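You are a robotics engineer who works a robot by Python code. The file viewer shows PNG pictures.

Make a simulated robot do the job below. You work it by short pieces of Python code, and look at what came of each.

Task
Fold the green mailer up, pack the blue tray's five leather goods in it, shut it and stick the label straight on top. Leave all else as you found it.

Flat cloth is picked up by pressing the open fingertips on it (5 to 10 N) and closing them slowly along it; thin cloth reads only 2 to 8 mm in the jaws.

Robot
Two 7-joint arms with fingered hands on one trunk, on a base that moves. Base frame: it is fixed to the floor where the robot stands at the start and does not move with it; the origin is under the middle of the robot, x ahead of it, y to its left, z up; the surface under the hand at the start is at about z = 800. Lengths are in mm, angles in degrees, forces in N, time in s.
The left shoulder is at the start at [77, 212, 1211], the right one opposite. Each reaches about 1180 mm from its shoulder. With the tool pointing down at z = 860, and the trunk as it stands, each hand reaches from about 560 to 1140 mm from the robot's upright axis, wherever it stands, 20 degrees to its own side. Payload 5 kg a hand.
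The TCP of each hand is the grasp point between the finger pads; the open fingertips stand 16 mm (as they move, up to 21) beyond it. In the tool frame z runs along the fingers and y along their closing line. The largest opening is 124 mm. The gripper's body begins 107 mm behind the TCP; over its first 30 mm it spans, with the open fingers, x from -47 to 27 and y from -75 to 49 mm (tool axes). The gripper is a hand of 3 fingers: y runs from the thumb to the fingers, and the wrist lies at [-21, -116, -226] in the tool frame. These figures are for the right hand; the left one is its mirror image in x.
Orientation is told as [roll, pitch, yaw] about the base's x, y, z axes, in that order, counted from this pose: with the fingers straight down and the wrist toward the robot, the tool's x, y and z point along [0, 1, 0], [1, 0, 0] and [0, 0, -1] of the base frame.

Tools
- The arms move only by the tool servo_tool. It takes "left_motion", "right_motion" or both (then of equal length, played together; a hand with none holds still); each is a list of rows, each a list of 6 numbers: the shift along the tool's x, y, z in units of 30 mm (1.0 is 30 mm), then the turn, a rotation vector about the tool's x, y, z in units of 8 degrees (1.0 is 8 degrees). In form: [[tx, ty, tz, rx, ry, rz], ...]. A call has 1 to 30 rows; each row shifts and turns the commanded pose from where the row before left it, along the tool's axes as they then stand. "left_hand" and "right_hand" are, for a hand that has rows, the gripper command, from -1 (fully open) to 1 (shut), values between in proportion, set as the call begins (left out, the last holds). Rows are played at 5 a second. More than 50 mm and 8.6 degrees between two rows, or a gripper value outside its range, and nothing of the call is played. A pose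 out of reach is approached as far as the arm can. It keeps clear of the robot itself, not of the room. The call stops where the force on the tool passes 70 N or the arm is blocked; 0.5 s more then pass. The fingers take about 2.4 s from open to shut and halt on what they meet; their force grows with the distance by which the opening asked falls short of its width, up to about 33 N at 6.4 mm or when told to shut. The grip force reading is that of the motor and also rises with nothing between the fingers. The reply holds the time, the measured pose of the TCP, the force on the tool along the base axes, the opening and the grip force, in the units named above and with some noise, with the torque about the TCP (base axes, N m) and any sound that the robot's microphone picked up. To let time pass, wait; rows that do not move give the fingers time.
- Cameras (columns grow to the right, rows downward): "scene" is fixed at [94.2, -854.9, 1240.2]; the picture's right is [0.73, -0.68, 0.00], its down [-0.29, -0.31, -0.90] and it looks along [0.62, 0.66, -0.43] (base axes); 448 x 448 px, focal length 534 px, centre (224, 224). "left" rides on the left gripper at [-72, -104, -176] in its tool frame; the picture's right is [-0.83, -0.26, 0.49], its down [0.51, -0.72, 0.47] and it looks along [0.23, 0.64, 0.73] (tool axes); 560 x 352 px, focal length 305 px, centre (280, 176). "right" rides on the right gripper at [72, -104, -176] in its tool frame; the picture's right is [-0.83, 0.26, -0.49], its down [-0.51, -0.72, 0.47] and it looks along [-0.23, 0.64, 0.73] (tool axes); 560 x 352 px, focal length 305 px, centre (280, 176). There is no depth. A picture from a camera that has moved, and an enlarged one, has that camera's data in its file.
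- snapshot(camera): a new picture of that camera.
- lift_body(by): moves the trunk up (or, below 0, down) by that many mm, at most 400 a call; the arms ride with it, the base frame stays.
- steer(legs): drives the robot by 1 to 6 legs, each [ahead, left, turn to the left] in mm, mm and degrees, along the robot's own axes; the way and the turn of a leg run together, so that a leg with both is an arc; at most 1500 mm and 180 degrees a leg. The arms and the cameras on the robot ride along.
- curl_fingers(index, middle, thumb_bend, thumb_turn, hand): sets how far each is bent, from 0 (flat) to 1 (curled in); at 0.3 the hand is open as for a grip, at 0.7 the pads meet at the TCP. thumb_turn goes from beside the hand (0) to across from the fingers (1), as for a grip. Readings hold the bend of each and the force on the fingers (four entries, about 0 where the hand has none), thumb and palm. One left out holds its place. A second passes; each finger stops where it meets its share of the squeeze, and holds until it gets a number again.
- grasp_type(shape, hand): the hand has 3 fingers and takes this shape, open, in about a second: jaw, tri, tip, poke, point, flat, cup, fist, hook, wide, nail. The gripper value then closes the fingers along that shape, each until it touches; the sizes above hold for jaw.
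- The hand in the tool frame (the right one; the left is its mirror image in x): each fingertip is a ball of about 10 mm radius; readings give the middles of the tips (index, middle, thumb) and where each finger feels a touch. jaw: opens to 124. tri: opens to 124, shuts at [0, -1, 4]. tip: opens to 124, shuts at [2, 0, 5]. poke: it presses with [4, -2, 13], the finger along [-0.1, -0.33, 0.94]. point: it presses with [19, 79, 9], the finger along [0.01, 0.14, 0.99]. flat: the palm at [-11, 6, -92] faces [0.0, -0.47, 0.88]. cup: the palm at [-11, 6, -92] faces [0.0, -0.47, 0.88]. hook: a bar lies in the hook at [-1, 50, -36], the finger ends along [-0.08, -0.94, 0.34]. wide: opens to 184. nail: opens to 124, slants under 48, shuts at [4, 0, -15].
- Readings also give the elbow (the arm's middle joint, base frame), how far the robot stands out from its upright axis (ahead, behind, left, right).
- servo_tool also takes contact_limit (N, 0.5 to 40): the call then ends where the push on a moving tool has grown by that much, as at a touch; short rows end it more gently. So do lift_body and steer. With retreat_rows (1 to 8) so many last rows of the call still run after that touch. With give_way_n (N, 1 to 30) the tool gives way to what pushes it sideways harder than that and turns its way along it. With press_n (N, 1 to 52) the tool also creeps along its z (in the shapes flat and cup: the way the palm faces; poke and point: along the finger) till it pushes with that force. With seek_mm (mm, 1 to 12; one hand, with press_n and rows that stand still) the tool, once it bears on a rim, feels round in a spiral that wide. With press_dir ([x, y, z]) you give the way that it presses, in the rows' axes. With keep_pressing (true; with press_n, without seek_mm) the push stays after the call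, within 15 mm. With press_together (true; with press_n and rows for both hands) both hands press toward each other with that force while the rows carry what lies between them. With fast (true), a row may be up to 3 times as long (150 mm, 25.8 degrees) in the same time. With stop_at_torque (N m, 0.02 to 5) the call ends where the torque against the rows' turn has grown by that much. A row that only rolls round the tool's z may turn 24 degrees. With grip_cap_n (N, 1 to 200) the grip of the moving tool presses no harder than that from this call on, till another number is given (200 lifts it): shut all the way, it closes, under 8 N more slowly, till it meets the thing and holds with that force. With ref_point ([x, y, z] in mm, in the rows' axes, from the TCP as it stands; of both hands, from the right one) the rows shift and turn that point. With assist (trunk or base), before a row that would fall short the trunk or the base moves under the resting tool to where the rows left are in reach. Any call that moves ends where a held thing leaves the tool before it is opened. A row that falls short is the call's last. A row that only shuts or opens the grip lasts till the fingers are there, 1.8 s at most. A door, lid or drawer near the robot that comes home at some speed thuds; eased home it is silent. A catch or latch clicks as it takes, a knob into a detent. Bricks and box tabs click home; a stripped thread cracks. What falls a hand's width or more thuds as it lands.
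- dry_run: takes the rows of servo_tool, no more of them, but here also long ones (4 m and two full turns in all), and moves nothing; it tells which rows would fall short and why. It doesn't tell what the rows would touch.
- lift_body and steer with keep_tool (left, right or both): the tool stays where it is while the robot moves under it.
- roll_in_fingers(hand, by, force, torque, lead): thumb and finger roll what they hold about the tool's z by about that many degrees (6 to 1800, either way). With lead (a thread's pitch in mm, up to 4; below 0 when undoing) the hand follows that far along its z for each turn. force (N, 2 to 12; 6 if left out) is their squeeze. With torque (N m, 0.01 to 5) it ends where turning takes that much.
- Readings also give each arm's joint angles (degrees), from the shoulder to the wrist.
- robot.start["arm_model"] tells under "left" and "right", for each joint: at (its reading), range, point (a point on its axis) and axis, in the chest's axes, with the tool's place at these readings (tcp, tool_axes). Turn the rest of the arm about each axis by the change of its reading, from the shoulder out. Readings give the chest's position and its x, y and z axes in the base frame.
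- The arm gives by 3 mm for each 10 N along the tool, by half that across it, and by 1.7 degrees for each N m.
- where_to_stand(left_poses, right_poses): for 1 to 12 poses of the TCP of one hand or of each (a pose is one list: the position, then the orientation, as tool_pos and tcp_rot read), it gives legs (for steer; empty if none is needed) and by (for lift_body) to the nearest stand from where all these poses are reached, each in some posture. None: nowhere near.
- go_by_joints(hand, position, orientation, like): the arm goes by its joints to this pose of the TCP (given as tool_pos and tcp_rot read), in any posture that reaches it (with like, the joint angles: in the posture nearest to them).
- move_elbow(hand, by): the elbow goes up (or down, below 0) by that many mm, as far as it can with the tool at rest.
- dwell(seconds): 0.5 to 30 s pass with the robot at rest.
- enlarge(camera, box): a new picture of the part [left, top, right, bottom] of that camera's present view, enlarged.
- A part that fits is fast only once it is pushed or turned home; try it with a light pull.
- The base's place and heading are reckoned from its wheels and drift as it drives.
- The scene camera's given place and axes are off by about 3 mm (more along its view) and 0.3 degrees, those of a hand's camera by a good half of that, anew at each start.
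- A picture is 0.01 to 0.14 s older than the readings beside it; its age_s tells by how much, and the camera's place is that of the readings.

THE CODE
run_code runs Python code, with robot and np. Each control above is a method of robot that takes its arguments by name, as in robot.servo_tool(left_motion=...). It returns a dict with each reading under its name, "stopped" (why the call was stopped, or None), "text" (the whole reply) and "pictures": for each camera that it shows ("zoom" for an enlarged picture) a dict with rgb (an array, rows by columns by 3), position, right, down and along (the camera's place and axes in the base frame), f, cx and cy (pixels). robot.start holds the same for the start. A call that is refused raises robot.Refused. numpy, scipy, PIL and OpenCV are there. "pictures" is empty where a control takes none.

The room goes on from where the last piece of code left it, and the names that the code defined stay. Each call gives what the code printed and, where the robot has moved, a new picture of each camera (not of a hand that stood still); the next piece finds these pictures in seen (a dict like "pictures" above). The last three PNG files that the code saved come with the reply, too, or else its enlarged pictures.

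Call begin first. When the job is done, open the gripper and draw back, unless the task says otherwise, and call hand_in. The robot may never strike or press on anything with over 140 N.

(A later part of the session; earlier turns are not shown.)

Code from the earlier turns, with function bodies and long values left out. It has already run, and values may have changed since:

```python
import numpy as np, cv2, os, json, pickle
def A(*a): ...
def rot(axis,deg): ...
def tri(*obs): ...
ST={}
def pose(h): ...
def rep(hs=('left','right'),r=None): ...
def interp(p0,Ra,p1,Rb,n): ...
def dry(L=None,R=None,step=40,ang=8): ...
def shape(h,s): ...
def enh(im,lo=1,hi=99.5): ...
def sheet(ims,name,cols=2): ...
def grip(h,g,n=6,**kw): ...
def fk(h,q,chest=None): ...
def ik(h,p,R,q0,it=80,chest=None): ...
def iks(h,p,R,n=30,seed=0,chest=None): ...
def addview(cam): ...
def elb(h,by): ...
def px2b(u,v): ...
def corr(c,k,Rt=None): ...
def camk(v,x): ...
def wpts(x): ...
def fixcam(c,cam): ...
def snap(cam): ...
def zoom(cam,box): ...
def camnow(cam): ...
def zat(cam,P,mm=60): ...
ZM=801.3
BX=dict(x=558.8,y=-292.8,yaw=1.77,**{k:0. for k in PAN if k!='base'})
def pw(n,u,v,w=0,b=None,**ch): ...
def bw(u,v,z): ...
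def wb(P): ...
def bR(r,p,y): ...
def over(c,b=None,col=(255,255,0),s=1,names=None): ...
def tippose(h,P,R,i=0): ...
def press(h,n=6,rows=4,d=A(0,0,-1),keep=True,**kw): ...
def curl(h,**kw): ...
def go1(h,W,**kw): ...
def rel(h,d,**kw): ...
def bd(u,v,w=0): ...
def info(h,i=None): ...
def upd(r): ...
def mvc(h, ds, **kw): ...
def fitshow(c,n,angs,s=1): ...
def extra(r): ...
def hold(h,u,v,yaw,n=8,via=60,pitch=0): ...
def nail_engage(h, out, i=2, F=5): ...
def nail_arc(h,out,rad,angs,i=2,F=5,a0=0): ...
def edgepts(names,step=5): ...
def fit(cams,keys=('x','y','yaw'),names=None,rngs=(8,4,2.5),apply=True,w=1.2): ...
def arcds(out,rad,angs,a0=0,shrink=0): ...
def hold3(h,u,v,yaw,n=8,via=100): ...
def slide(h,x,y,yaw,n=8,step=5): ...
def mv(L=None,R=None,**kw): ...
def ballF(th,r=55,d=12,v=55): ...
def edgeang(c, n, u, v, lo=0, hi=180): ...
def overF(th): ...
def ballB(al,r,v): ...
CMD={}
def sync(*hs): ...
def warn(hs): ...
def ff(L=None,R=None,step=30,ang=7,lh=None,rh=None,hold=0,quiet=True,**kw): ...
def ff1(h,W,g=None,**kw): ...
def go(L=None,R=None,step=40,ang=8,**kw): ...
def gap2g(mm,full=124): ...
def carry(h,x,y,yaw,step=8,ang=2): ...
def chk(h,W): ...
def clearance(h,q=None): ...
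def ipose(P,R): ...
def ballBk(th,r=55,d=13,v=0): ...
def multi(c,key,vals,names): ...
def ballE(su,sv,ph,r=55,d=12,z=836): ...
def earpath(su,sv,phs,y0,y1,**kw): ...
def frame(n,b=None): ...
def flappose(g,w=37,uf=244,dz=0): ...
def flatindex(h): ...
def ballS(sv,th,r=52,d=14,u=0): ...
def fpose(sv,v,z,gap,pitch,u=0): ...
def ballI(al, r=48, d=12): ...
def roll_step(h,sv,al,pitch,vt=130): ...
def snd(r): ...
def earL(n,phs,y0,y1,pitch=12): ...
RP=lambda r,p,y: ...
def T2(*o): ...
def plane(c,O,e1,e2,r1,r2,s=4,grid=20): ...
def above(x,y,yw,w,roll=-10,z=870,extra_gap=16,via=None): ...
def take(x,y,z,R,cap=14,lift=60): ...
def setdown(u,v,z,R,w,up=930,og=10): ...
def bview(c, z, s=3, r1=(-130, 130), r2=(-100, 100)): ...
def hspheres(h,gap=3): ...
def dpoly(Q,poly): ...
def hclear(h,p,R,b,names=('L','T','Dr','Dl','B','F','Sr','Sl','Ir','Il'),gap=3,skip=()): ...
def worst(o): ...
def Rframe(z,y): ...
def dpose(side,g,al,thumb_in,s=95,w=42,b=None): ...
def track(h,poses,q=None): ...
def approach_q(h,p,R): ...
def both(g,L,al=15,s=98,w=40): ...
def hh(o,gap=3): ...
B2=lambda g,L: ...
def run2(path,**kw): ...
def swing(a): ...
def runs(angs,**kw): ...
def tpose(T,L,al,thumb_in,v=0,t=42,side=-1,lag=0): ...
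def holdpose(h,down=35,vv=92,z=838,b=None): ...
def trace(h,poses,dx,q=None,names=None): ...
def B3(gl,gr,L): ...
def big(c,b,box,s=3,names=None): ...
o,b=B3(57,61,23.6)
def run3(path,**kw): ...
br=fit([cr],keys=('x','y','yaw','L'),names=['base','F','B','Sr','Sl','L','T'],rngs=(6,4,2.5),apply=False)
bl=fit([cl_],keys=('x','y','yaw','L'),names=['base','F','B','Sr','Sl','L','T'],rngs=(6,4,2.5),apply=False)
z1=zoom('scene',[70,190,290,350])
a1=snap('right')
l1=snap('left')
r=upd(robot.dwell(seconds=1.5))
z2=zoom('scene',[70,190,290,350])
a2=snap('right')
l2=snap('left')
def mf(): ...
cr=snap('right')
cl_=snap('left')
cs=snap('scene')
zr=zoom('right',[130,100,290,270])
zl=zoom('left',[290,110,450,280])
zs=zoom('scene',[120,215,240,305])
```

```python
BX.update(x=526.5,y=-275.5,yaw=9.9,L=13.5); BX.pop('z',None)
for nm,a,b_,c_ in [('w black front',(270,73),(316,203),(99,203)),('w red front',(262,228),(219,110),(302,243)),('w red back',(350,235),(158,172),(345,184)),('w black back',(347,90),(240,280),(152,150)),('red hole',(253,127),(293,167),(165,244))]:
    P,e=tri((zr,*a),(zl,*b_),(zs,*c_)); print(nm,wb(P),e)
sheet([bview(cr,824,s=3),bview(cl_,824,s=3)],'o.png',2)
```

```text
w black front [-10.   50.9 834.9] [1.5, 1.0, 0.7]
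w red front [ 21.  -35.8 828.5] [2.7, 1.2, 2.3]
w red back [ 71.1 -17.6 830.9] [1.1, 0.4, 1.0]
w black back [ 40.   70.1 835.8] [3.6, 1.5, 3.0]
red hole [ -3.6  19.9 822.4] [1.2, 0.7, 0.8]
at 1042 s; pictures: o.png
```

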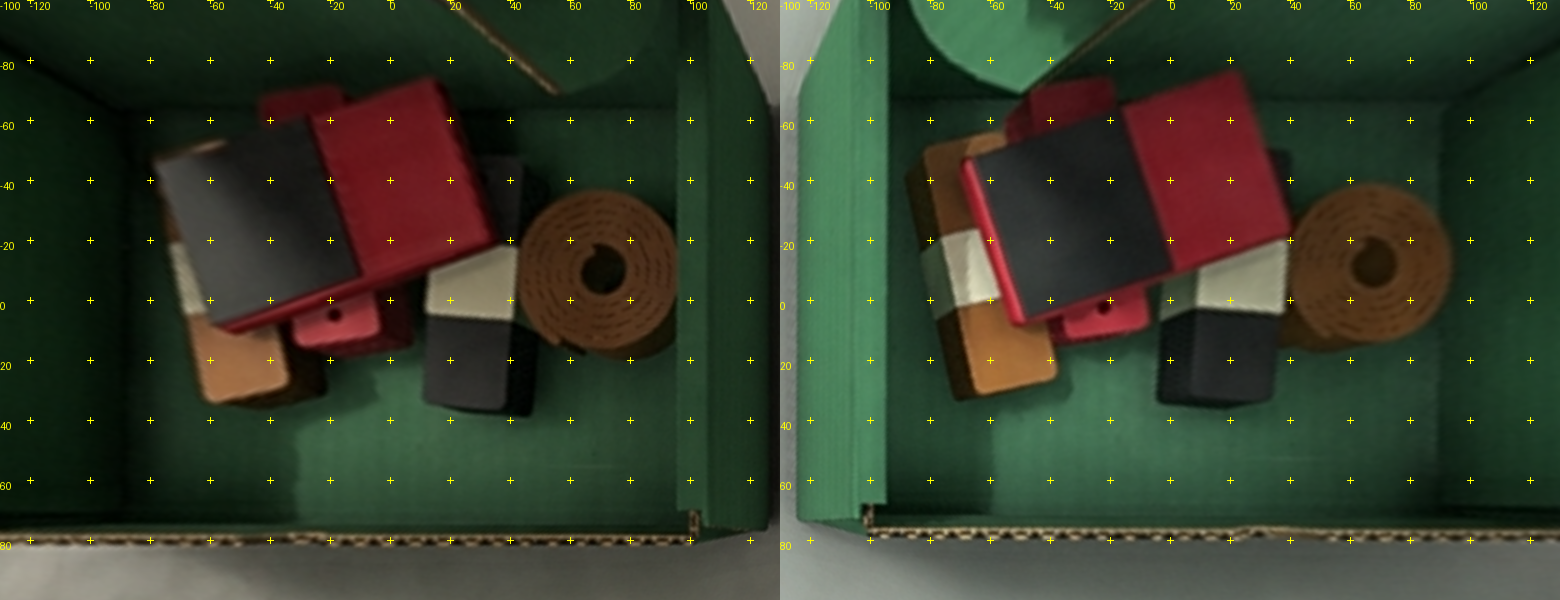

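```python
H0=pw('B',148,0,1.35); AX=bd(0,-1,0); S0={h:CMD[h] for h in CMD}; Lc=BX['L']
for a0,a1 in((2,16),(18,30),(32,42)):
    runs(range(a0,a1+1,2),step=10,ang=4,hold=2); print(a1,*mf(),ST['right_joint angles'])
cr=snap('right'); cl_=snap('left'); BX.update(L=Lc+42)
br=fit([cr],keys=('x','y','yaw','L'),names=['base','F','B','Sr','Sl','L','T'],rngs=(6,4,2.5),apply=False)
bl=fit([cl_],keys=('x','y','yaw','L'),names=['base','F','B','Sr','Sl','L','T'],rngs=(6,4,2.5),apply=False)
sheet([over(cr,br),over(cl_,bl)],'o.png',2)
```

```text
16 [-0.3 -1.3 -0.1] [0.1 0.7 0.4] [130.6, 57.1, -114.7, 101.8, 122.5, -33.3, -77.9]
30 [-0.2 -0.5  0.2] [-0.2  0.1  1.6] [127.9, 62.8, -117.2, 110.1, 113.1, -16.9, -80.9]
42 [-0.  -0.6 -1.5] [-0.1 -0.1  3.7] [122.5, 66.1, -117.7, 114.0, 106.6, -3.1, -86.8]
fit {'x': 528.6, 'y': -277.3, 'yaw': 9.7, 'L': 53.6} n [56] med 0.23
fit {'x': 526.8, 'y': -274.1, 'yaw': 9.2, 'L': 54.6} n [78] med 0.12
at 1050 s; pictures: scene, right, left, o.png
```

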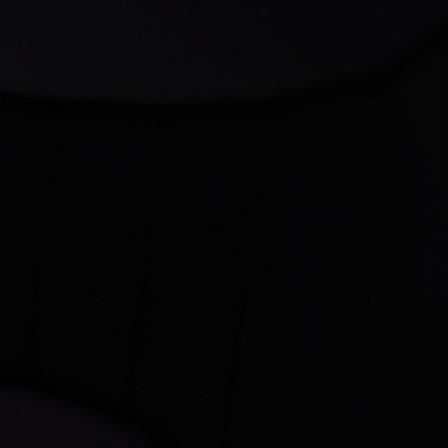

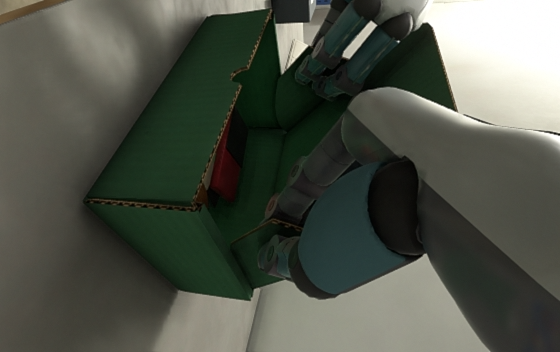

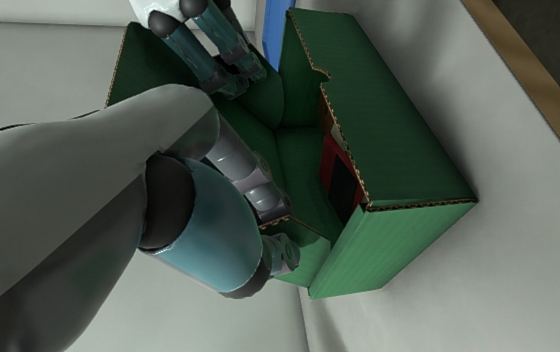

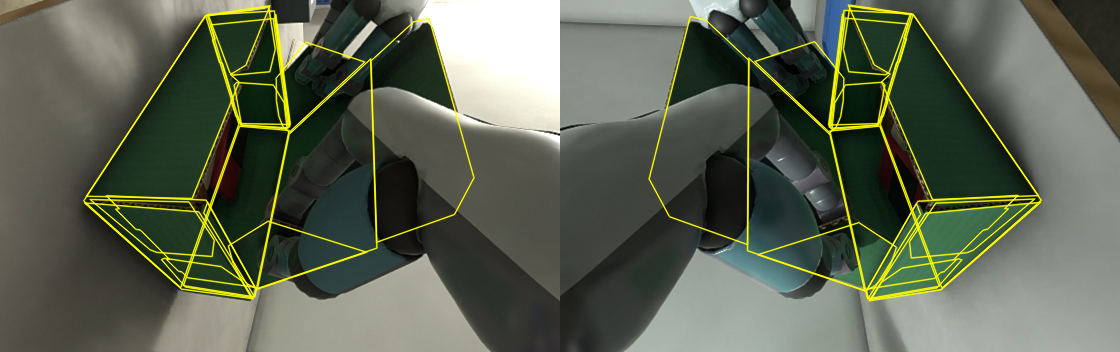

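```python
BX.update(x=527.5,y=-275.5,yaw=9.5,L=54.5,Dl=90,Dr=90)
p,R=CMD['right']; p1=p-R[:,2]*55
TA,TV,TT=15,-38,40
tp=lambda T,L,lag=0: tpose(T,L,TA,False,v=TV,t=TT,side=-1,lag=lag)[:2]
Pt,Rt=tp(0,54.5)
Wr=[(p1,R),(p1+bd(0,-115,5),R),(Pt-Rt[:,2]*85+bd(0,-110,0),Rt),(Pt-Rt[:,2]*70,Rt),(Pt,Rt)]
chk('right',Wr)
p0,Ra=p,R
for w in Wr:
    print([ (worst(hclear('right',pp,RR,BX,gap=24)),hh({'left':CMD['left'],'right':(pp,RR)},gap=20)) for pp,RR in interp(p0,Ra,*w,3)]); p0,Ra=w
print(dry(R=Wr)['text'][:200])
```

```text
True [ 142   68 -137  121  103    1  -80] elbow [  53 -819 1283] {}
True [ 109   80  -97  112  137  -20 -121] elbow [ -29 -849 1203] {}
True [ 130   72  -96  122   98  -76 -150] elbow [  35 -829 1259] {}
True [ 129   61  -96  126   94  -73 -135] elbow [ 117 -785 1272] {}
True [ 125   55  -98  119   90  -70 -136] elbow [ 160 -755 1259] {}
[(('T', 3, 'f'), 74), (('T', 4, 'f'), 79), (('T', 6, 'f'), 83)]
[(('T', 4, 'f'), 121), (('T', 20, 'f'), 158), (('T', 56, 'f'), 195)]
[(('T', 59, 'f'), 193), (('T', 60, 'f'), 202), (('T', 78, 'f'), 206)]
[(('T', 52, 'f'), 169), (('T', 37, 'f'), 132), (('T', 30, 'f'), 96)]
[(('T', 14, 'f'), 81), (('T', 10, 'f'), 70), (('T', 10, 'f'), 56)]
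every row is in reach
right fingertips at the last pose, as now bent (base frame): [[478.0, -331.0, 986.0], [467.0, -310.0, 988.0], [484.0, -323.0, 1000.0]]
every row is in reach
right fingertips at the last pose, as now bent (base frame): [[478.0, -331.0, 986.0], [467.0, -310.0, 988.0], [484.0, -323.0, 1000.0]]
at 1050 s; pictures: scene
```

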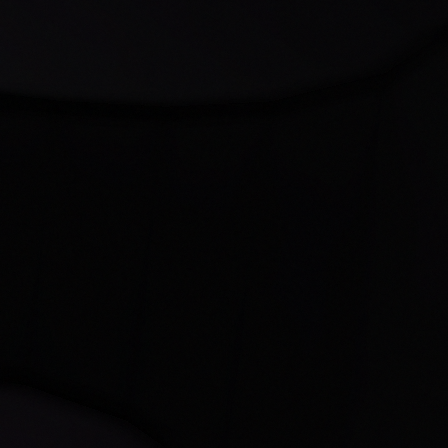

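```python
grip('right',gap2g(20),n=5); info('left'); info('right')
nin=frame('L')[0][:,2]
Wr[0]=(p1+nin*6,R); Wr[1]=(p1+nin*6+bd(0,-115,0),R)
ff(R=Wr[:2],step=15,hold=1); info('left')
ff(R=Wr[2:4],step=25,ang=7,rh=gap2g(30),hold=2); go(R=Wr[3]); info('left')
cr=snap('right'); cl_=snap('left'); cs=snap('scene')
br=fit([cr],keys=('x','y','yaw','L'),names=['base','F','B','Sr','Sl','L','T'],rngs=(6,4,2.5),apply=False)
bl=fit([cl_],keys=('x','y','yaw','L'),names=['base','F','B','Sr','Sl','L','T'],rngs=(6,4,2.5),apply=False)
sheet([over(cr,BX),over(cl_,bl),over(cs,BX)],'o.png',3)
```

```text
>> left_mean force: [0.16, -0.42, 0.17] | left_touch: [[-7.6, 0.3, 4.9], [17.8, -0.5, 4.6], [-0.1, -2.7, 3.1]] | right_mean force: [0.0, -0.15, 0.93]
left tips(b) [[-15.9  93.5 905. ]
 [ -1.2  94.6 925.6]
 [-14.3 110.9 911.5]] F [-0.8 -0.3  1.4] ff [16.0, 11.6, 0.0, 0.1, 26.5, 0.0] touch [[-7.6, 0.3, 4.9], [17.8, -0.5, 4.6], [-0.1, -2.7, 3.1]]
right tips(b) [[ -15.   -86.8  903. ]
 [  -2.3  -88.7  921.6]
 [ -15.3 -127.7  906.7]] F [0.4 0.5 0.4] ff [0.1, 0.0, 0.0, 0.0, 0.0, 0.0] touch None
left tips(b) [[-16.1  93.8 905.1]
 [ -1.3  94.9 925.7]
 [-14.1 109.8 911.8]] F [-1.  -1.4  1.9] ff [15.9, 11.6, 0.1, 0.1, 26.7, 0.0] touch [[-7.7, 0.4, 5.3], [17.7, 0.3, 5.0], [0.0, -2.9, 3.0]]
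right p [ 428.3 -350.  1042.9] rpy [ -14.7   49.5 -170.3] F [-0.6  0.  -0.9] gap 29.0 ff [0.0, 0.0, 0.0, 0.0, 0.0, 0.1]
left tips(b) [[-14.7  94.3 908.7]
 [ -2.9  95.4 922.1]
 [-14.2 110.6 912. ]] F [-1.  -0.3  1.6] ff [18.1, 10.0, 0.1, 0.1, 27.6, 0.0] touch [[-3.6, 0.2, 4.7], [14.0, -0.7, 4.9], [1.0, -3.1, 3.0]]
fit {'x': 528.7, 'y': -275.6, 'yaw': 10.4, 'L': 54.3} n [47] med 0.02
fit {'x': 527.8, 'y': -273.3, 'yaw': 10.2, 'L': 53.8} n [95] med 0.13
at 1062 s; pictures: scene, right, o.png
```

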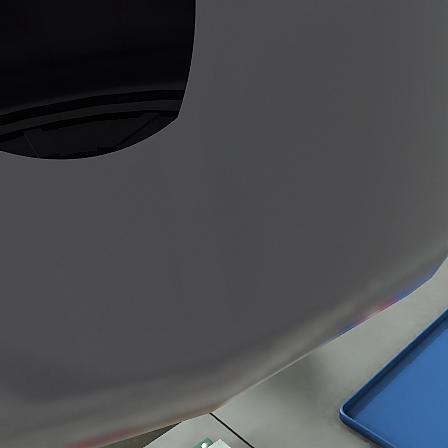

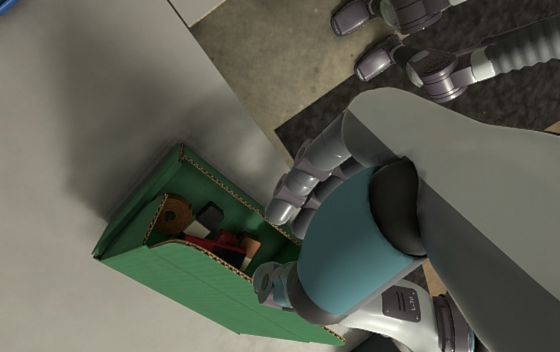

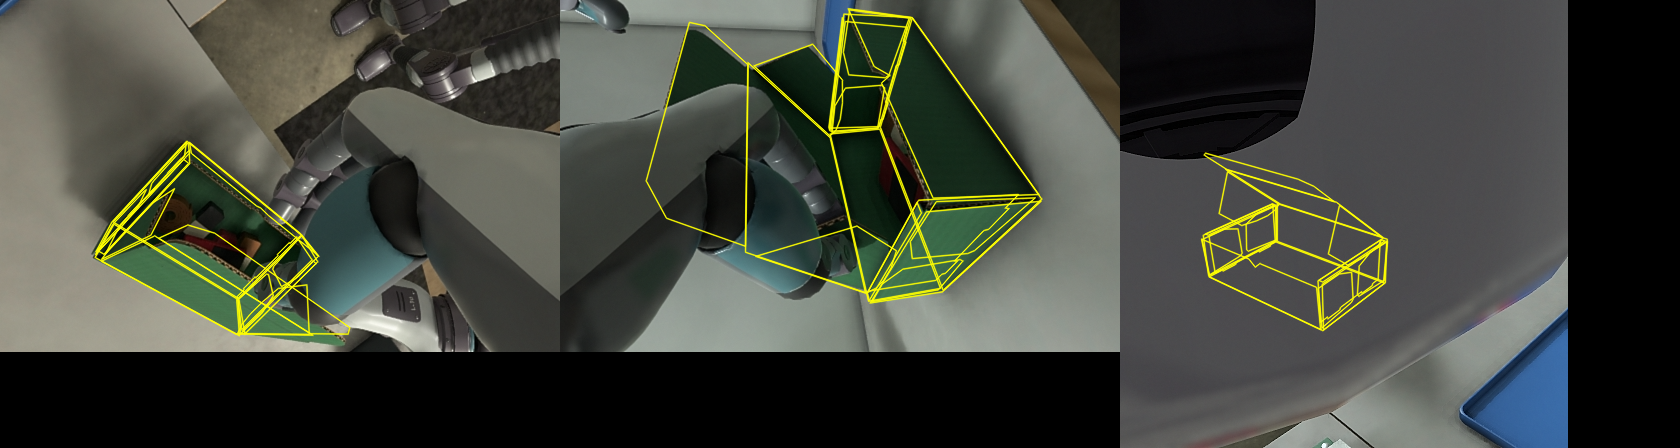

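```python
b=dict(BX,x=528.2,y=-274.5,yaw=10.3)
sheet([big(cr,dict(b,L=L_),(80,130,360,350),s=2,names=['L','T','Dr','Sr','F']) for L_ in (54,52,50,48)],'o.png',2)
```

```text
at 1062 s; pictures: o.png
```

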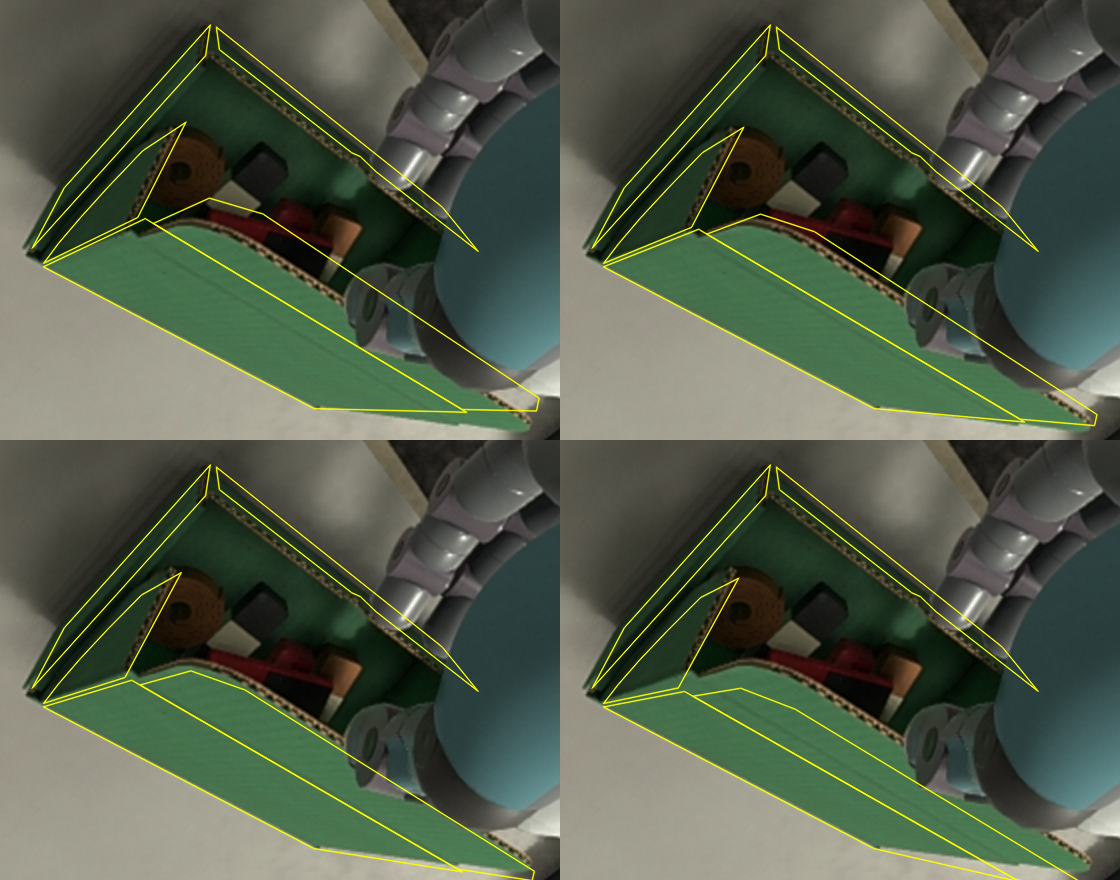

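```python
BX.update(x=528.5,y=-274.8,yaw=10.3,L=51.3,F=87)
Pt,Rt=tp(0,51.3)
go(R=[(Pt-Rt[:,2]*55,Rt),(Pt,Rt)],step=12)
grip('right',1,n=8,grip_cap_n=28); info('right'); info('left')
p,R=CMD['left']; nin=frame('L')[0][:,2]; p1=p-R[:,2]*52+nin*5
Ph,Rh=holdpose('left',down=35,vv=92,z=838)
Wl=[(p1,R),(p1+bd(0,115,0),R),(Ph-Rh[:,2]*110+A(0,0,20),Rh),(Ph-Rh[:,2]*60,Rh),(Ph,Rh)]
chk('left',Wl); p0,Ra=p,R
for w in Wl[:4]:
    print([ (worst(hclear('left',pp,RR,BX,gap=20)),hh({'right':CMD['right'],'left':(pp,RR)},gap=20)) for pp,RR in interp(p0,Ra,*w,3)]); p0,Ra=w
print(dry(L=Wl)['text'][:200])
```

```text
right p [ 483.5 -320.  1005.4] rpy [ -15.3   46.5 -169.9] F [0.5 0.3 0.7] gap 29.0 ff [0.0, 0.1, 0.1, 0.0, 0.0, 0.1]
  >> left_mean force: [0.1, -0.62, 2.39] | left_touch: [[-8.4, 0.5, 4.3], [17.6, 0.6, 5.0], [-0.5, -2.6, 3.2]] | right_mean force: [-0.04, -0.17, -0.22] | right_touch: [[7.3, 0.9, 5.0], [-15.2, 1.0, 5.1], [0.2, -2.2, 3.0]]
right tips(b) [[ -52.5  -42.5  996. ]
 [ -57.4  -20.3  998.7]
 [ -43.8  -35.1 1010. ]] F [-0.2 -0.1  1.5] ff [15.7, 9.5, 0.0, 0.0, 24.6, 0.0] touch [[7.3, 0.9, 5.0], [-15.2, 1.0, 5.1], [0.2, -2.2, 3.0]]
left tips(b) [[-17.2  93.  905.9]
 [ -2.1  94.9 925.2]
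 [-16.5 110.7 912.4]] F [ 0.9 -1.3  3.2] ff [15.6, 11.9, 0.1, 0.0, 26.4, 0.0] touch [[-8.4, 0.5, 4.3], [17.6, 0.6, 5.0], [-0.5, -2.6, 3.2]]
True [ 121   40 -111  132    8  -59   31] elbow [ 251  321 1207] {}
True [ 123   57 -115  138    5  -49   28] elbow [ 151  423 1213] {}
True [ 93  61 -82 121  27 -30 118] elbow [ 101  440 1096] {}
True [ 87  55 -81 117  19 -31 122] elbow [ 125  409 1052] {}
True [ 84  48 -80 113  14 -34 123] elbow [ 149  371 1014] {'disp': 56}
[(('Dl', -1, 'th'), 52), (('Dl', -1, 'th'), 48), (('Dl', 12, 'th'), 48)]
[(('Dl', 8, 'f'), 86), (('T', 27, 'f'), 124), (('T', 55, 'f'), 162)]
[(('L', 45, 'f'), 161), (('Dl', 56, 'f'), 193), (('Dl', 54, 'f'), 198)]
[(('Dl', 40, 'f'), 192), (('Sl', 21, 'f'), 187), (('Sl', 2, 'f'), 185)]
every row is in reach
left fingertips at the last pose, as now bent (base frame): [[523.0, -191.0, 841.0], [521.0, -177.0, 820.0], [505.0, -187.0, 836.0]]
every row is in reach
left fingertips at the last pose, as now bent (base frame): [[523.0, -191.0, 841.0], [521.0, -177.0, 820.0], [505.0, -187.0, 836.0]]
at 1067 s; pictures: scene, right
```

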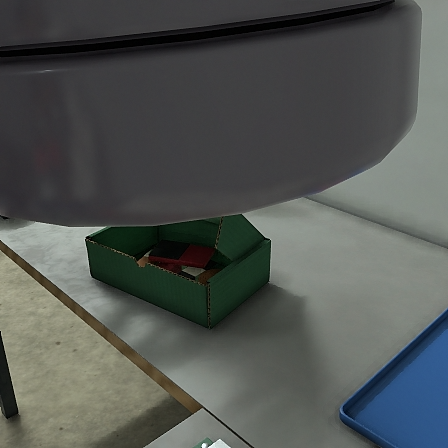

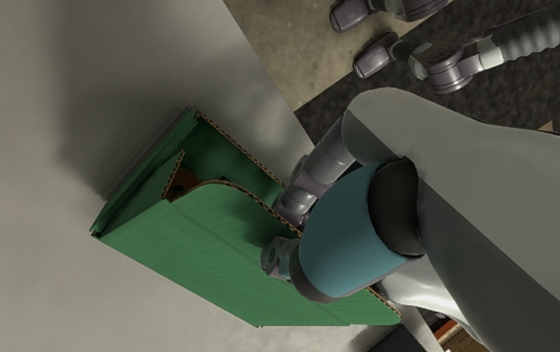

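```python
grip('left',gap2g(20),n=5); info('right')
ff(L=Wl[:2],step=15,hold=1); info('right')
ff(L=Wl[2],step=25,ang=7,hold=1); print(ST['left_joint angles'],ST['left_elbow'],clearance('left')['disp'])
Ls=list(np.arange(54,84,3.))
chk('right',[tp(0,L_) for L_ in (65,83)]); print([worst(hclear('right',*tp(0,L_),dict(BX,L=L_),skip=('T',))) for L_ in (70,78,83)])
cl_=snap('left'); sheet([over(cl_,BX)],'o.png',1)
```

```text
>> left_mean force: [-0.35, -0.26, 0.81] | right_mean force: [0.39, 0.07, -0.03] | right_touch: [[6.3, -0.5, 4.0], [-14.7, 1.5, 4.8], [-0.7, -3.1, 2.6]]
right tips(b) [[ -52.4  -42.4  996. ]
 [ -57.3  -20.2  998.7]
 [ -43.7  -35.  1010.1]] F [ 0.8  0.5 -0.1] ff [15.6, 9.3, 0.1, 0.0, 25.3, 0.0] touch [[6.3, -0.5, 4.0], [-14.7, 1.5, 4.8], [-0.7, -3.1, 2.6]]
right tips(b) [[ -52.8  -42.4  996.4]
 [ -55.7  -20.5  999.8]
 [ -44.1  -35.1 1010.5]] F [-0.2 -0.2  1.5] ff [15.9, 9.5, 0.1, 0.1, 26.0, 0.0] touch [[6.6, -0.1, 3.0], [-15.1, -0.5, 5.4], [-0.4, -2.9, 3.1]]
[92.8, 61.3, -82.4, 120.9, 27.1, -30.2, 118.2] [99.5, 439.1, 1098.0] 102.5480805937083
True [ 124   60 -100  128   76  -62 -130] elbow [ 130 -780 1231] {}
True [ 113   65 -104  136   37  -52 -115] elbow [  92 -803 1176] {}
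[('L', 23, 'f'), ('L', 23, 'f'), ('L', 23, 'f')]
at 1076 s; pictures: scene, left, o.png
```

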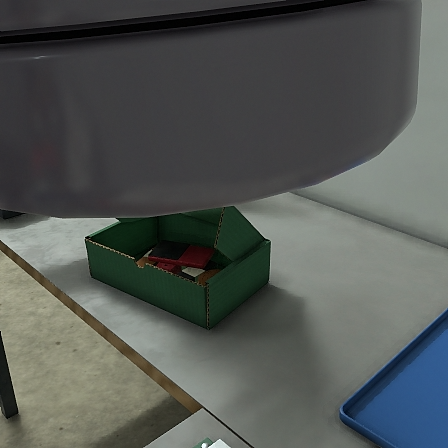

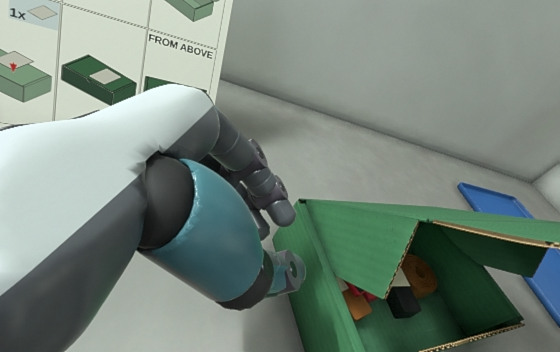

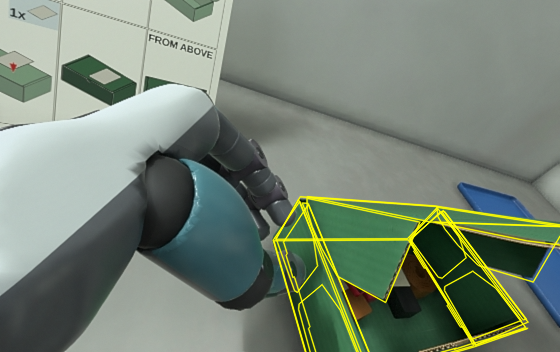

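```python
bl=fit([cl_],keys=('x','y','yaw','L'),names=['base','F','B','Sr','Sl','L','T'],rngs=(6,4,2.5),apply=False)
shape('left','wide'); print(ST['left_finger_gap'],ST['left_fingertips'])
grip('left',gap2g(160,184),n=5); print(ST['left_finger_gap'],ST['left_fingertips'])
grip('left',-1,n=5); print(ST['left_finger_gap'],ST['left_fingertips'])
cl_=snap('left'); sheet([over(cl_,bl)],'o.png',1)
```

```text
fit {'x': 527.4, 'y': -273.2, 'yaw': 10.6, 'L': 50.5} n [24] med 0.26
175.6 [[-8.1, 97.4, -15.6], [16.2, 98.9, -15.5], [1.2, -101.2, -17.1]]
  >> left_mean force: [0.05, 0.0, -0.19] | right_mean force: [-0.56, -0.32, 1.52] | right_touch: [[7.5, 0.2, 4.2], [-15.4, 0.0, 5.3], [0.2, -2.6, 1.9]]
159.7 [[-8.4, 87.5, -7.2], [14.8, 89.2, -6.5], [0.0, -87.8, -6.9]]
  >> left_mean force: [0.04, -0.19, -0.01] | right_mean force: [-0.71, -0.52, 1.42] | right_touch: [[7.2, 0.4, 3.9], [-15.4, 0.2, 4.7], [0.0, -3.3, 3.3]]
183.8 [[-7.8, 101.1, -19.3], [16.4, 101.5, -18.0], [-0.3, -102.8, -19.9]]
at 1081 s; pictures: scene, left, o.png
```

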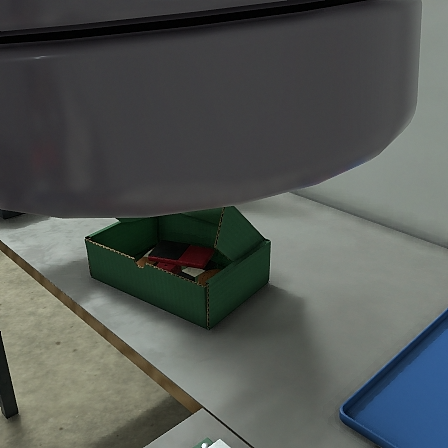

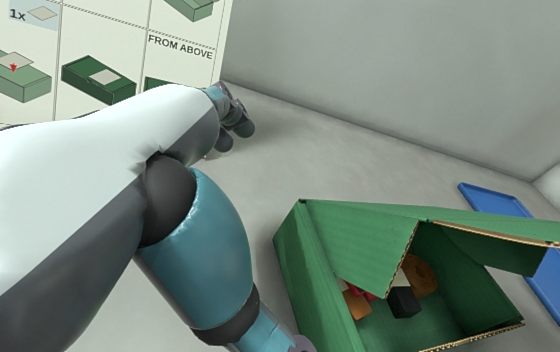

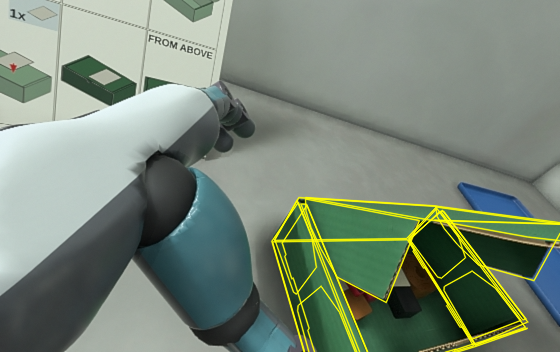

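```python
shape('left','jaw'); grip('left',gap2g(100),n=4,grip_cap_n=200); print(ST['left_fingertips'])
BX.update(x=528.2,y=-274.3,yaw=10.4,L=51)
Rbk=bR(-15,0,-94)
Tl=np.array(ST['left_fingertips']); print((Tl@Rbk.T)@rot([0,0,1],BX['yaw']))
Wl=[(bw(60,250,930),bR(-25,0,-50)),(bw(125,170,920),Rbk),(bw(125,0,900),Rbk),(bw(108,0,840),Rbk)]
sync('left'); chk('left',Wl); p0,Ra=CMD['left']
for w in Wl:
    print([ (worst(hclear('left',pp,RR,BX,gap=100)),hh({'right':CMD['right'],'left':(pp,RR)},gap=20)) for pp,RR in interp(p0,Ra,*w,3)]); p0,Ra=w
print(dry(L=Wl)['text'][:100])
print([worst(hclear('left',bw(94,0,840),Rbk,dict(BX,L=L_),gap=100,skip=('B',))) for L_ in (30,38,50)],[hh({'right':tp(T_,38),'left':(bw(94,0,840),Rbk)},gap=20) for T_ in (0,30,60)])
```

```text
>> left_mean force: [0.04, -0.03, 0.08] | right_mean force: [-0.62, -0.28, 1.36] | right_touch: [[7.8, -0.8, 3.8], [-15.3, 0.4, 4.9], [0.0, -2.7, 3.2]]
[[-8.2, 60.2, 4.3], [15.4, 60.3, 4.2], [0.6, -61.4, 4.7]]
[[-13.2 -59.4  -2. ]
 [  9.5 -61.1  -8. ]
 [  3.6  61.3  -4.7]]
True [ 122   53 -104   95  120  -42   -6] elbow [ 177  401 1218] {}
True [116  30 -94  61 129 -72 -55] elbow [ 296  243 1184] {}
True [114  11 -95  45 129 -70 -53] elbow [ 337   93 1168] {}
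True [111  12 -96  48 128 -66 -54] elbow [ 332  101 1138] {}
[(('Dl', 68, 'f'), 223), (('Sl', 77, 'f'), 245), (('Sl', 86, 'f'), 266)]
[(('Sl', 62, 'f'), 241), (('L', 46, 'f'), 220), (('L', 39, 'f'), 204)]
[(('L', 33, 'f'), 172), (('L', 29, 'f'), 153), (('L', 24, 'f'), 148)]
[(('L', 11, 'f'), 147), (('B', 6, 'f'), 148), (('B', 2, 'f'), 151)]
every row is in reach
left fingertips at the last pose, as now bent (base frame): [[633.0, -316.0, 838.0], [655.0, -313.0, 832.0], [628.0, -194.0, 836.0]]
every row is in reach
left fingertips at the last pose, as now bent (base frame): [[633.0, -316.0, 8
[('L', -5, 'f'), ('L', -4, 'f'), ('L', -4, 'f')] [124, 129, 118]
at 1083 s; pictures: scene, left
```

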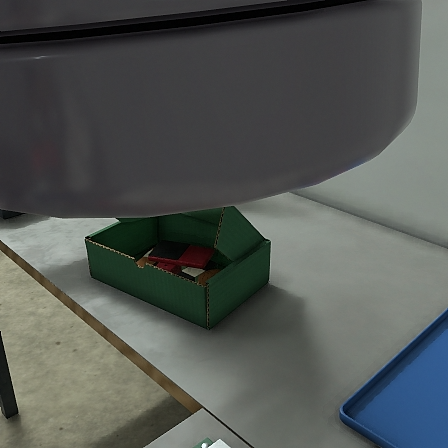

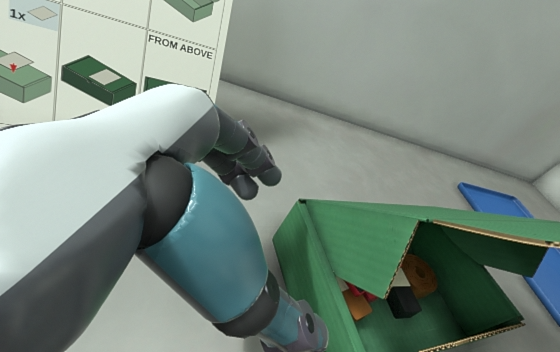

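```python
Rbk=bR(-15,0,-86.2); print((Tl@Rbk.T)@rot([0,0,1],BX['yaw']))
Wl=[(bw(60,250,930),bR(-25,0,-50)),(bw(125,170,920),Rbk),(bw(125,0,900),Rbk),(bw(110,0,842),Rbk)]
go(L=Wl,step=30,ang=7); info('left'); info('right')
cl_=snap('left'); cr=snap('right')
bl=fit([cl_],keys=('x','y','yaw'),names=['base','F','B','Sr','Sl'],rngs=(6,4,2.5),apply=False)
sheet([over(cl_,BX),over(cr,BX)],'o.png',2)
```

```text
[[ -5.  -60.7  -2. ]
 [ 17.8 -59.3  -8. ]
 [ -4.7  61.2  -4.7]]
left p [ 637.4 -253.3  841.7] rpy [-15.2  -0.2 -75.7] F [-0.4  0.3 -0.4] gap 101.0 ff [0.1, 0.0, 0.0, 0.1, 0.0, 0.1]
left tips(b) [[106.3 -59.7 839.9]
 [129.  -58.3 833.8]
 [106.4  62.1 836.8]] F [-0.4  0.3 -0.4] ff [0.1, 0.0, 0.0, 0.1, 0.0, 0.1] touch None
right tips(b) [[ -52.9  -42.9  996.6]
 [ -56.1  -21.  1000.4]
 [ -44.1  -35.6 1010.7]] F [-0.8 -0.6  2.2] ff [15.8, 9.5, 0.1, 0.0, 26.2, 0.0] touch [[7.7, 0.1, 3.6], [-13.9, -0.2, 4.1], [-0.2, -3.2, 2.7]]
fit {'x': 528.2, 'y': -274.3, 'yaw': 10.5} n [0] med 0.0
at 1089 s; pictures: scene, left, o.png
```

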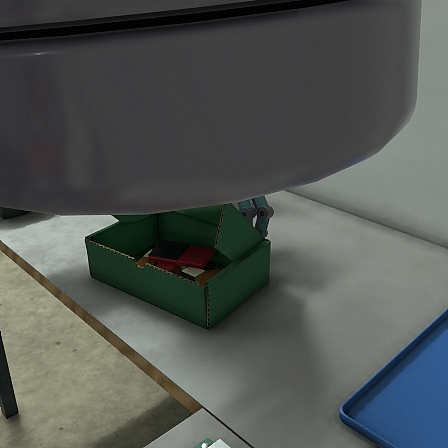

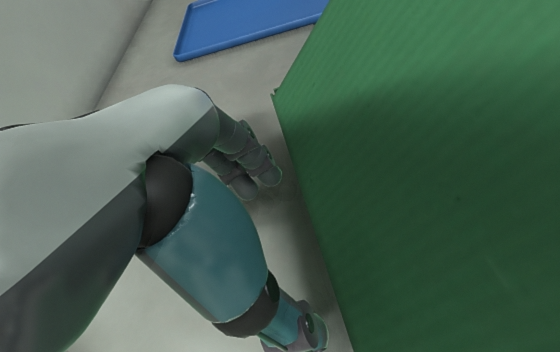

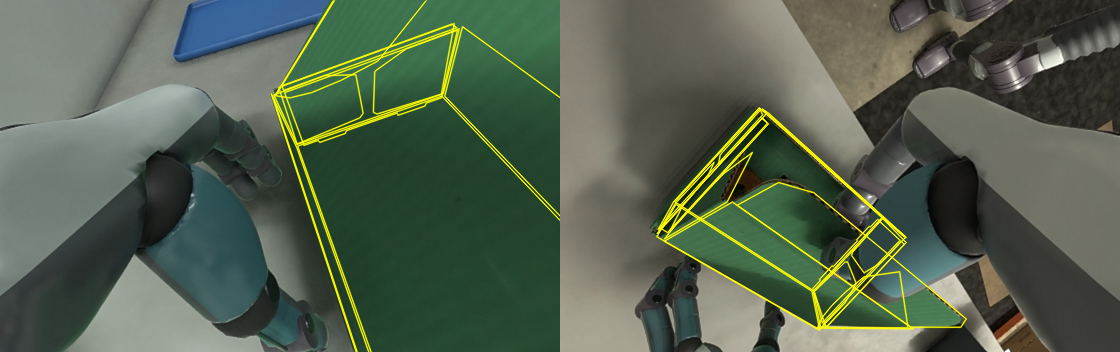

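```python
for u in (103,100,98,96):
    ff(L=(bw(u,0,842),Rbk),hold=1); info('left')
    if max(ST['left_finger forces'])>0.35: break
ff(R=[tp(0,L_) for L_ in np.arange(53,68,2.)],step=10,hold=1); info('right'); info('left')
ff(R=[tp(0,L_) for L_ in np.arange(69,82.1,2.)],step=10,hold=3); info('right'); info('left'); print(ST['right_joint angles'],ST['right_mean force'])
cr=snap('right'); cl_=snap('left'); cs=snap('scene'); b=dict(BX,L=81)
sheet([over(cr,b),over(cl_,b),over(cs,b)],'o.png',3)
```

```text
left tips(b) [[ 99.6 -60.5 841.2]
 [122.4 -59.  835.1]
 [ 99.7  61.4 838.1]] F [ 0.6  0.1 -0.4] ff [0.0, 0.0, 0.1, 0.1, 0.0, 0.1] touch None
left tips(b) [[ 96.7 -60.3 839. ]
 [119.5 -58.9 832.9]
 [ 96.8  61.6 836.1]] F [ 0.1  0.6 -0.5] ff [0.0, 0.0, 0.0, 0.1, 0.1, 0.0] touch None
left tips(b) [[ 94.2 -61.2 840.1]
 [117.  -59.8 834. ]
 [ 94.3  60.7 837. ]] F [-0.2 -0.7 -0.3] ff [0.0, 0.1, 0.0, 0.1, 0.0, 0.1] touch None
left tips(b) [[ 92.8 -59.  839.3]
 [115.6 -57.6 833.2]
 [ 92.9  62.9 836.2]] F [ 1.  -0.4 -0.2] ff [0.2, 0.2, 0.0, 0.0, 0.3, 0.0] touch [None, None, [-10.0, -61.0, 5.8]]
right tips(b) [[-80.  -41.8 954.4]
 [-84.2 -19.9 957.2]
 [-75.3 -34.4 970.2]] F [-0.3  0.3  2. ] ff [15.7, 9.6, 0.0, 0.0, 26.5, 0.0] touch [[6.7, -0.5, 3.7], [-14.9, 0.1, 5.3], [-0.1, -2.4, 3.6]]
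left tips(b) [[ 92.9 -58.9 839.3]
 [115.7 -57.5 833.2]
 [ 93.   63.  836.2]] F [ 0.7  0.3 -0.4] ff [0.1, 0.0, 0.0, 0.0, 0.3, 0.0] touch [None, None, [-10.3, -61.2, 6.1]]
right tips(b) [[-93.7 -43.4 913.3]
 [-98.4 -21.4 915.1]
 [-93.  -36.1 929.9]] F [-2.5 -1.6  0.8] ff [15.7, 10.1, 0.0, 0.0, 26.8, 0.1] touch [[7.6, 0.3, 4.6], [-15.5, -0.1, 5.1], [-0.3, -2.9, 2.9]]
left tips(b) [[ 93.1 -57.9 839.1]
 [116.7 -57.3 833.8]
 [ 94.4  63.4 838.6]] F [ 2.8  0.5 -0.5] ff [1.7, 0.0, 0.0, 0.0, 1.2, 0.0] touch [[-16.7, 58.9, 6.5], None, [-8.5, -62.9, 5.2]]
[114.0, 64.3, -103.0, 135.4, 42.7, -53.0, -117.2] [-2.11, -0.93, 1.74]
at 1096 s; pictures: scene, right, left, o.png
```

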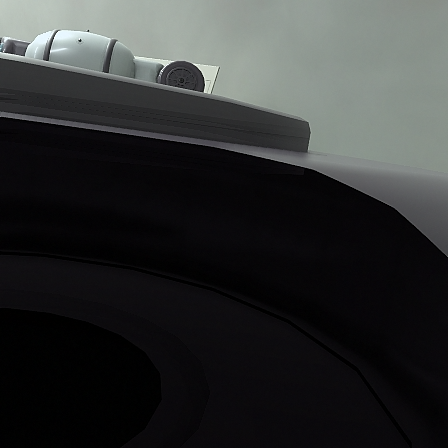

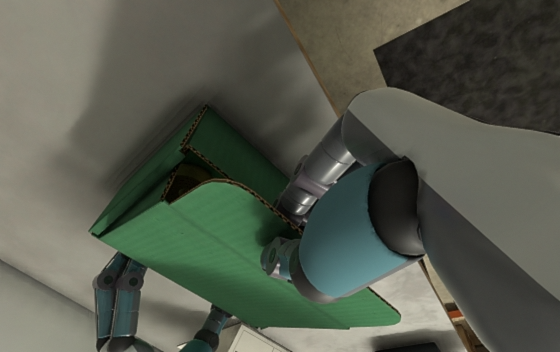

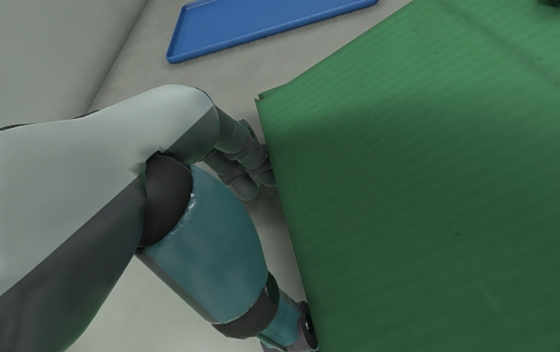

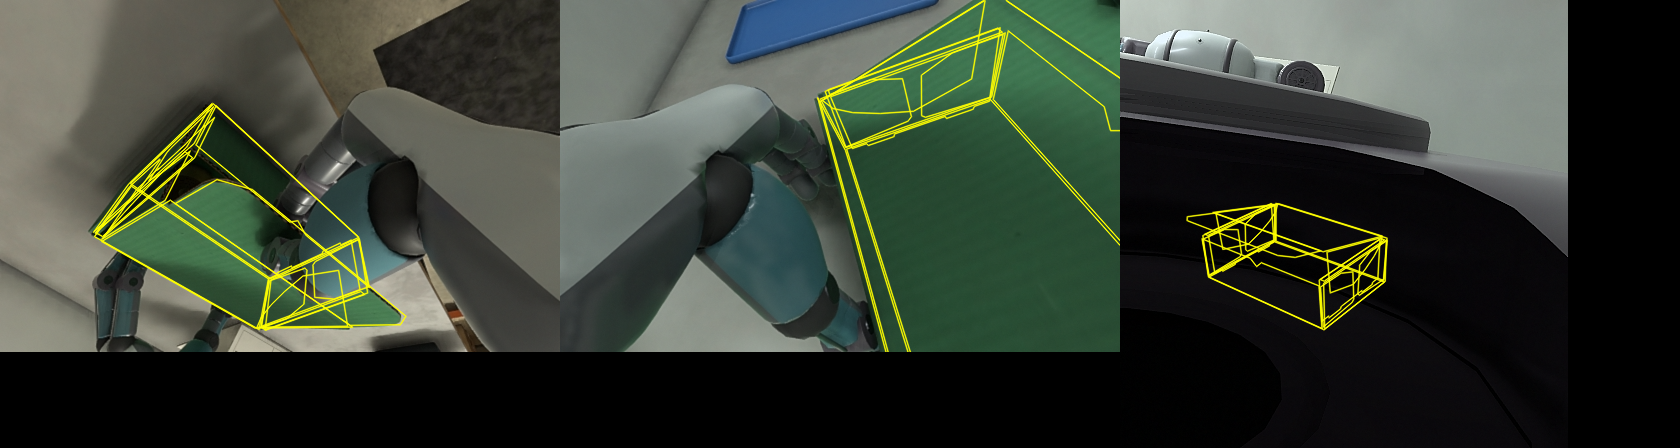

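```python
for L_ in (35,40,45):
    for T_,lag in ((70,0),(80,0),(90,0),(100,0),(90,10),(100,10),(100,18)):
        p,R=tp(T_,L_,lag); b=dict(BX,L=L_,T=T_); o=hclear('right',p,R,b,skip=('T',))
        q,ok=ik('right',p,R,[100,58,-101,122,-30,-53,-80]); cl=clearance('right',list(q)); k=min(cl,key=cl.get)
        print(L_,T_,lag,worst(o),o['table'],ok,np.round(q).astype(int),k,round(cl[k]))
```

```text
35 70 0 ('L', 24, 'f') (129, 'f') True [ 116   62 -107  133   10  -47 -100] card2 116
35 80 0 ('L', 24, 'f') (111, 'f') True [ 107   62 -105  131  -11  -47  -91] card2 99
35 90 0 ('F', 20, 'f') (91, 'f') True [ 100   61 -103  128  -31  -49  -82] side 78
35 100 0 ('F', 2, 'f') (48, 'wr') True [  94   58 -101  123  -49  -52  -73] side 37
35 90 10 ('L', 25, 'f') (104, 'f') True [ 107   62 -105  130  -12  -47  -91] card2 99
35 100 10 ('F', 13, 'f') (86, 'f') True [ 100   60 -103  127  -31  -49  -81] side 73
35 100 18 ('L', 24, 'f') (96, 'f') True [ 105   61 -104  129  -16  -47  -88] card2 98
40 70 0 ('L', 24, 'f') (114, 'f') True [ 110   63 -106  133   -2  -47  -95] card2 101
40 80 0 ('L', 24, 'f') (94, 'f') True [ 103   62 -104  131  -23  -48  -86] card2 91
40 90 0 ('F', 8, 'f') (65, 'wr') True [  96   60 -102  126  -42  -51  -77] side 50
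40 100 0 ('F', -8, 'f') (17, 'wr') True [  91   57 -101  120  -58  -54  -69] side 11
40 90 10 ('F', 19, 'f') (88, 'f') True [ 102   62 -104  130  -23  -48  -85] side 89
40 100 10 ('F', 1, 'f') (60, 'wr') True [  96   60 -102  125  -42  -51  -77] side 46
40 100 18 ('F', 12, 'f') (80, 'f') True [ 101   61 -104  128  -28  -48  -83] side 76
45 70 0 ('L', 24, 'f') (96, 'f') True [ 105   63 -105  133  -14  -48  -90] card2 91
45 80 0 ('F', 12, 'f') (77, 'f') True [  98   62 -104  129  -34  -50  -81] side 64
45 90 0 ('F', -3, 'f') (33, 'wr') True [  92   59 -102  124  -52  -53  -72] side 23
45 100 0 ('table', -14, 'wr') (-14, 'wr') True [  88   56 -101  117  -66  -58  -65] side -13
45 90 10 ('F', 5, 'f') (71, 'f') True [  98   61 -104  128  -35  -50  -80] side 59
45 100 10 ('F', -9, 'f') (28, 'wr') True [  92   59 -102  123  -52  -53  -72] side 19
45 100 18 ('F', -2, 'f') (63, 'wr') True [  96   60 -103  126  -39  -50  -78] side 48
at 1096 s; pictures: none, as the robot has not moved
```

```python
ff(R=[tp(0,L_) for L_ in np.arange(79,34.9,-2.)],step=10,hold=2); info('right'); info('left')
c0=snap('right')
path=[(T_,35+T_*0.035,max(0,(T_-40)*0.25)) for T_ in np.arange(4,101,4.)]
ff(R=[tp(*a) for a in path[:15]],step=10,ang=5,hold=3); info('right'); info('left'); print(ST['right_joint angles'],ST['right_mean force'])
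cr=snap('right'); cl_=snap('left'); cs=snap('scene'); b=dict(BX,L=path[14][1],T=path[14][0])
sheet([over(c0,dict(BX,L=35)),over(cr,b),over(cl_,b),over(cs,b)],'o.png',2)
```

```text
right tips(b) [[ -10.3  -41.3 1030.3]
 [ -12.3  -19.3 1034.8]
 [   2.1  -33.9 1041.2]] F [-1.6 -0.8  2.1] ff [16.5, 9.2, 0.0, 0.0, 25.7, 0.0] touch [[6.4, 0.2, 3.9], [-14.8, 0.9, 4.9], [-0.5, -2.6, 2.5]]
left tips(b) [[ 93.4 -57.1 839.4]
 [115.8 -56.5 832.7]
 [ 93.1  63.1 837.5]] F [ 0.8 -0.1  1. ] ff [0.1, 0.1, 0.0, 0.1, 0.9, 0.0] touch [None, None, [-9.9, -61.7, 5.9]]
right tips(b) [[ -31.2  -40.1  994.9]
 [ -37.7  -16.7  995.4]
 [ -33.4  -33.3 1013.6]] F [-5.7 -3.5  4.8] ff [17.8, 6.0, 0.1, 0.1, 27.6, 0.1] touch [[7.0, -0.3, 5.8], [-15.8, -0.8, 4.8], [-1.0, -3.8, 1.4]]
left tips(b) [[ 96.4 -58.8 839.3]
 [118.5 -56.2 833.3]
 [ 95.   63.2 838.3]] F [ 6.9  1.6 -1.5] ff [4.0, 0.1, 0.1, 0.0, 3.1, 0.0] touch [[-16.2, 59.2, 4.5], None, [-9.2, -60.9, 4.6]]
[116.0, 62.2, -98.7, 132.1, 37.7, -50.9, -116.2] [-5.31, -3.52, 5.82]
at 1105 s; pictures: scene, right, o.png
```

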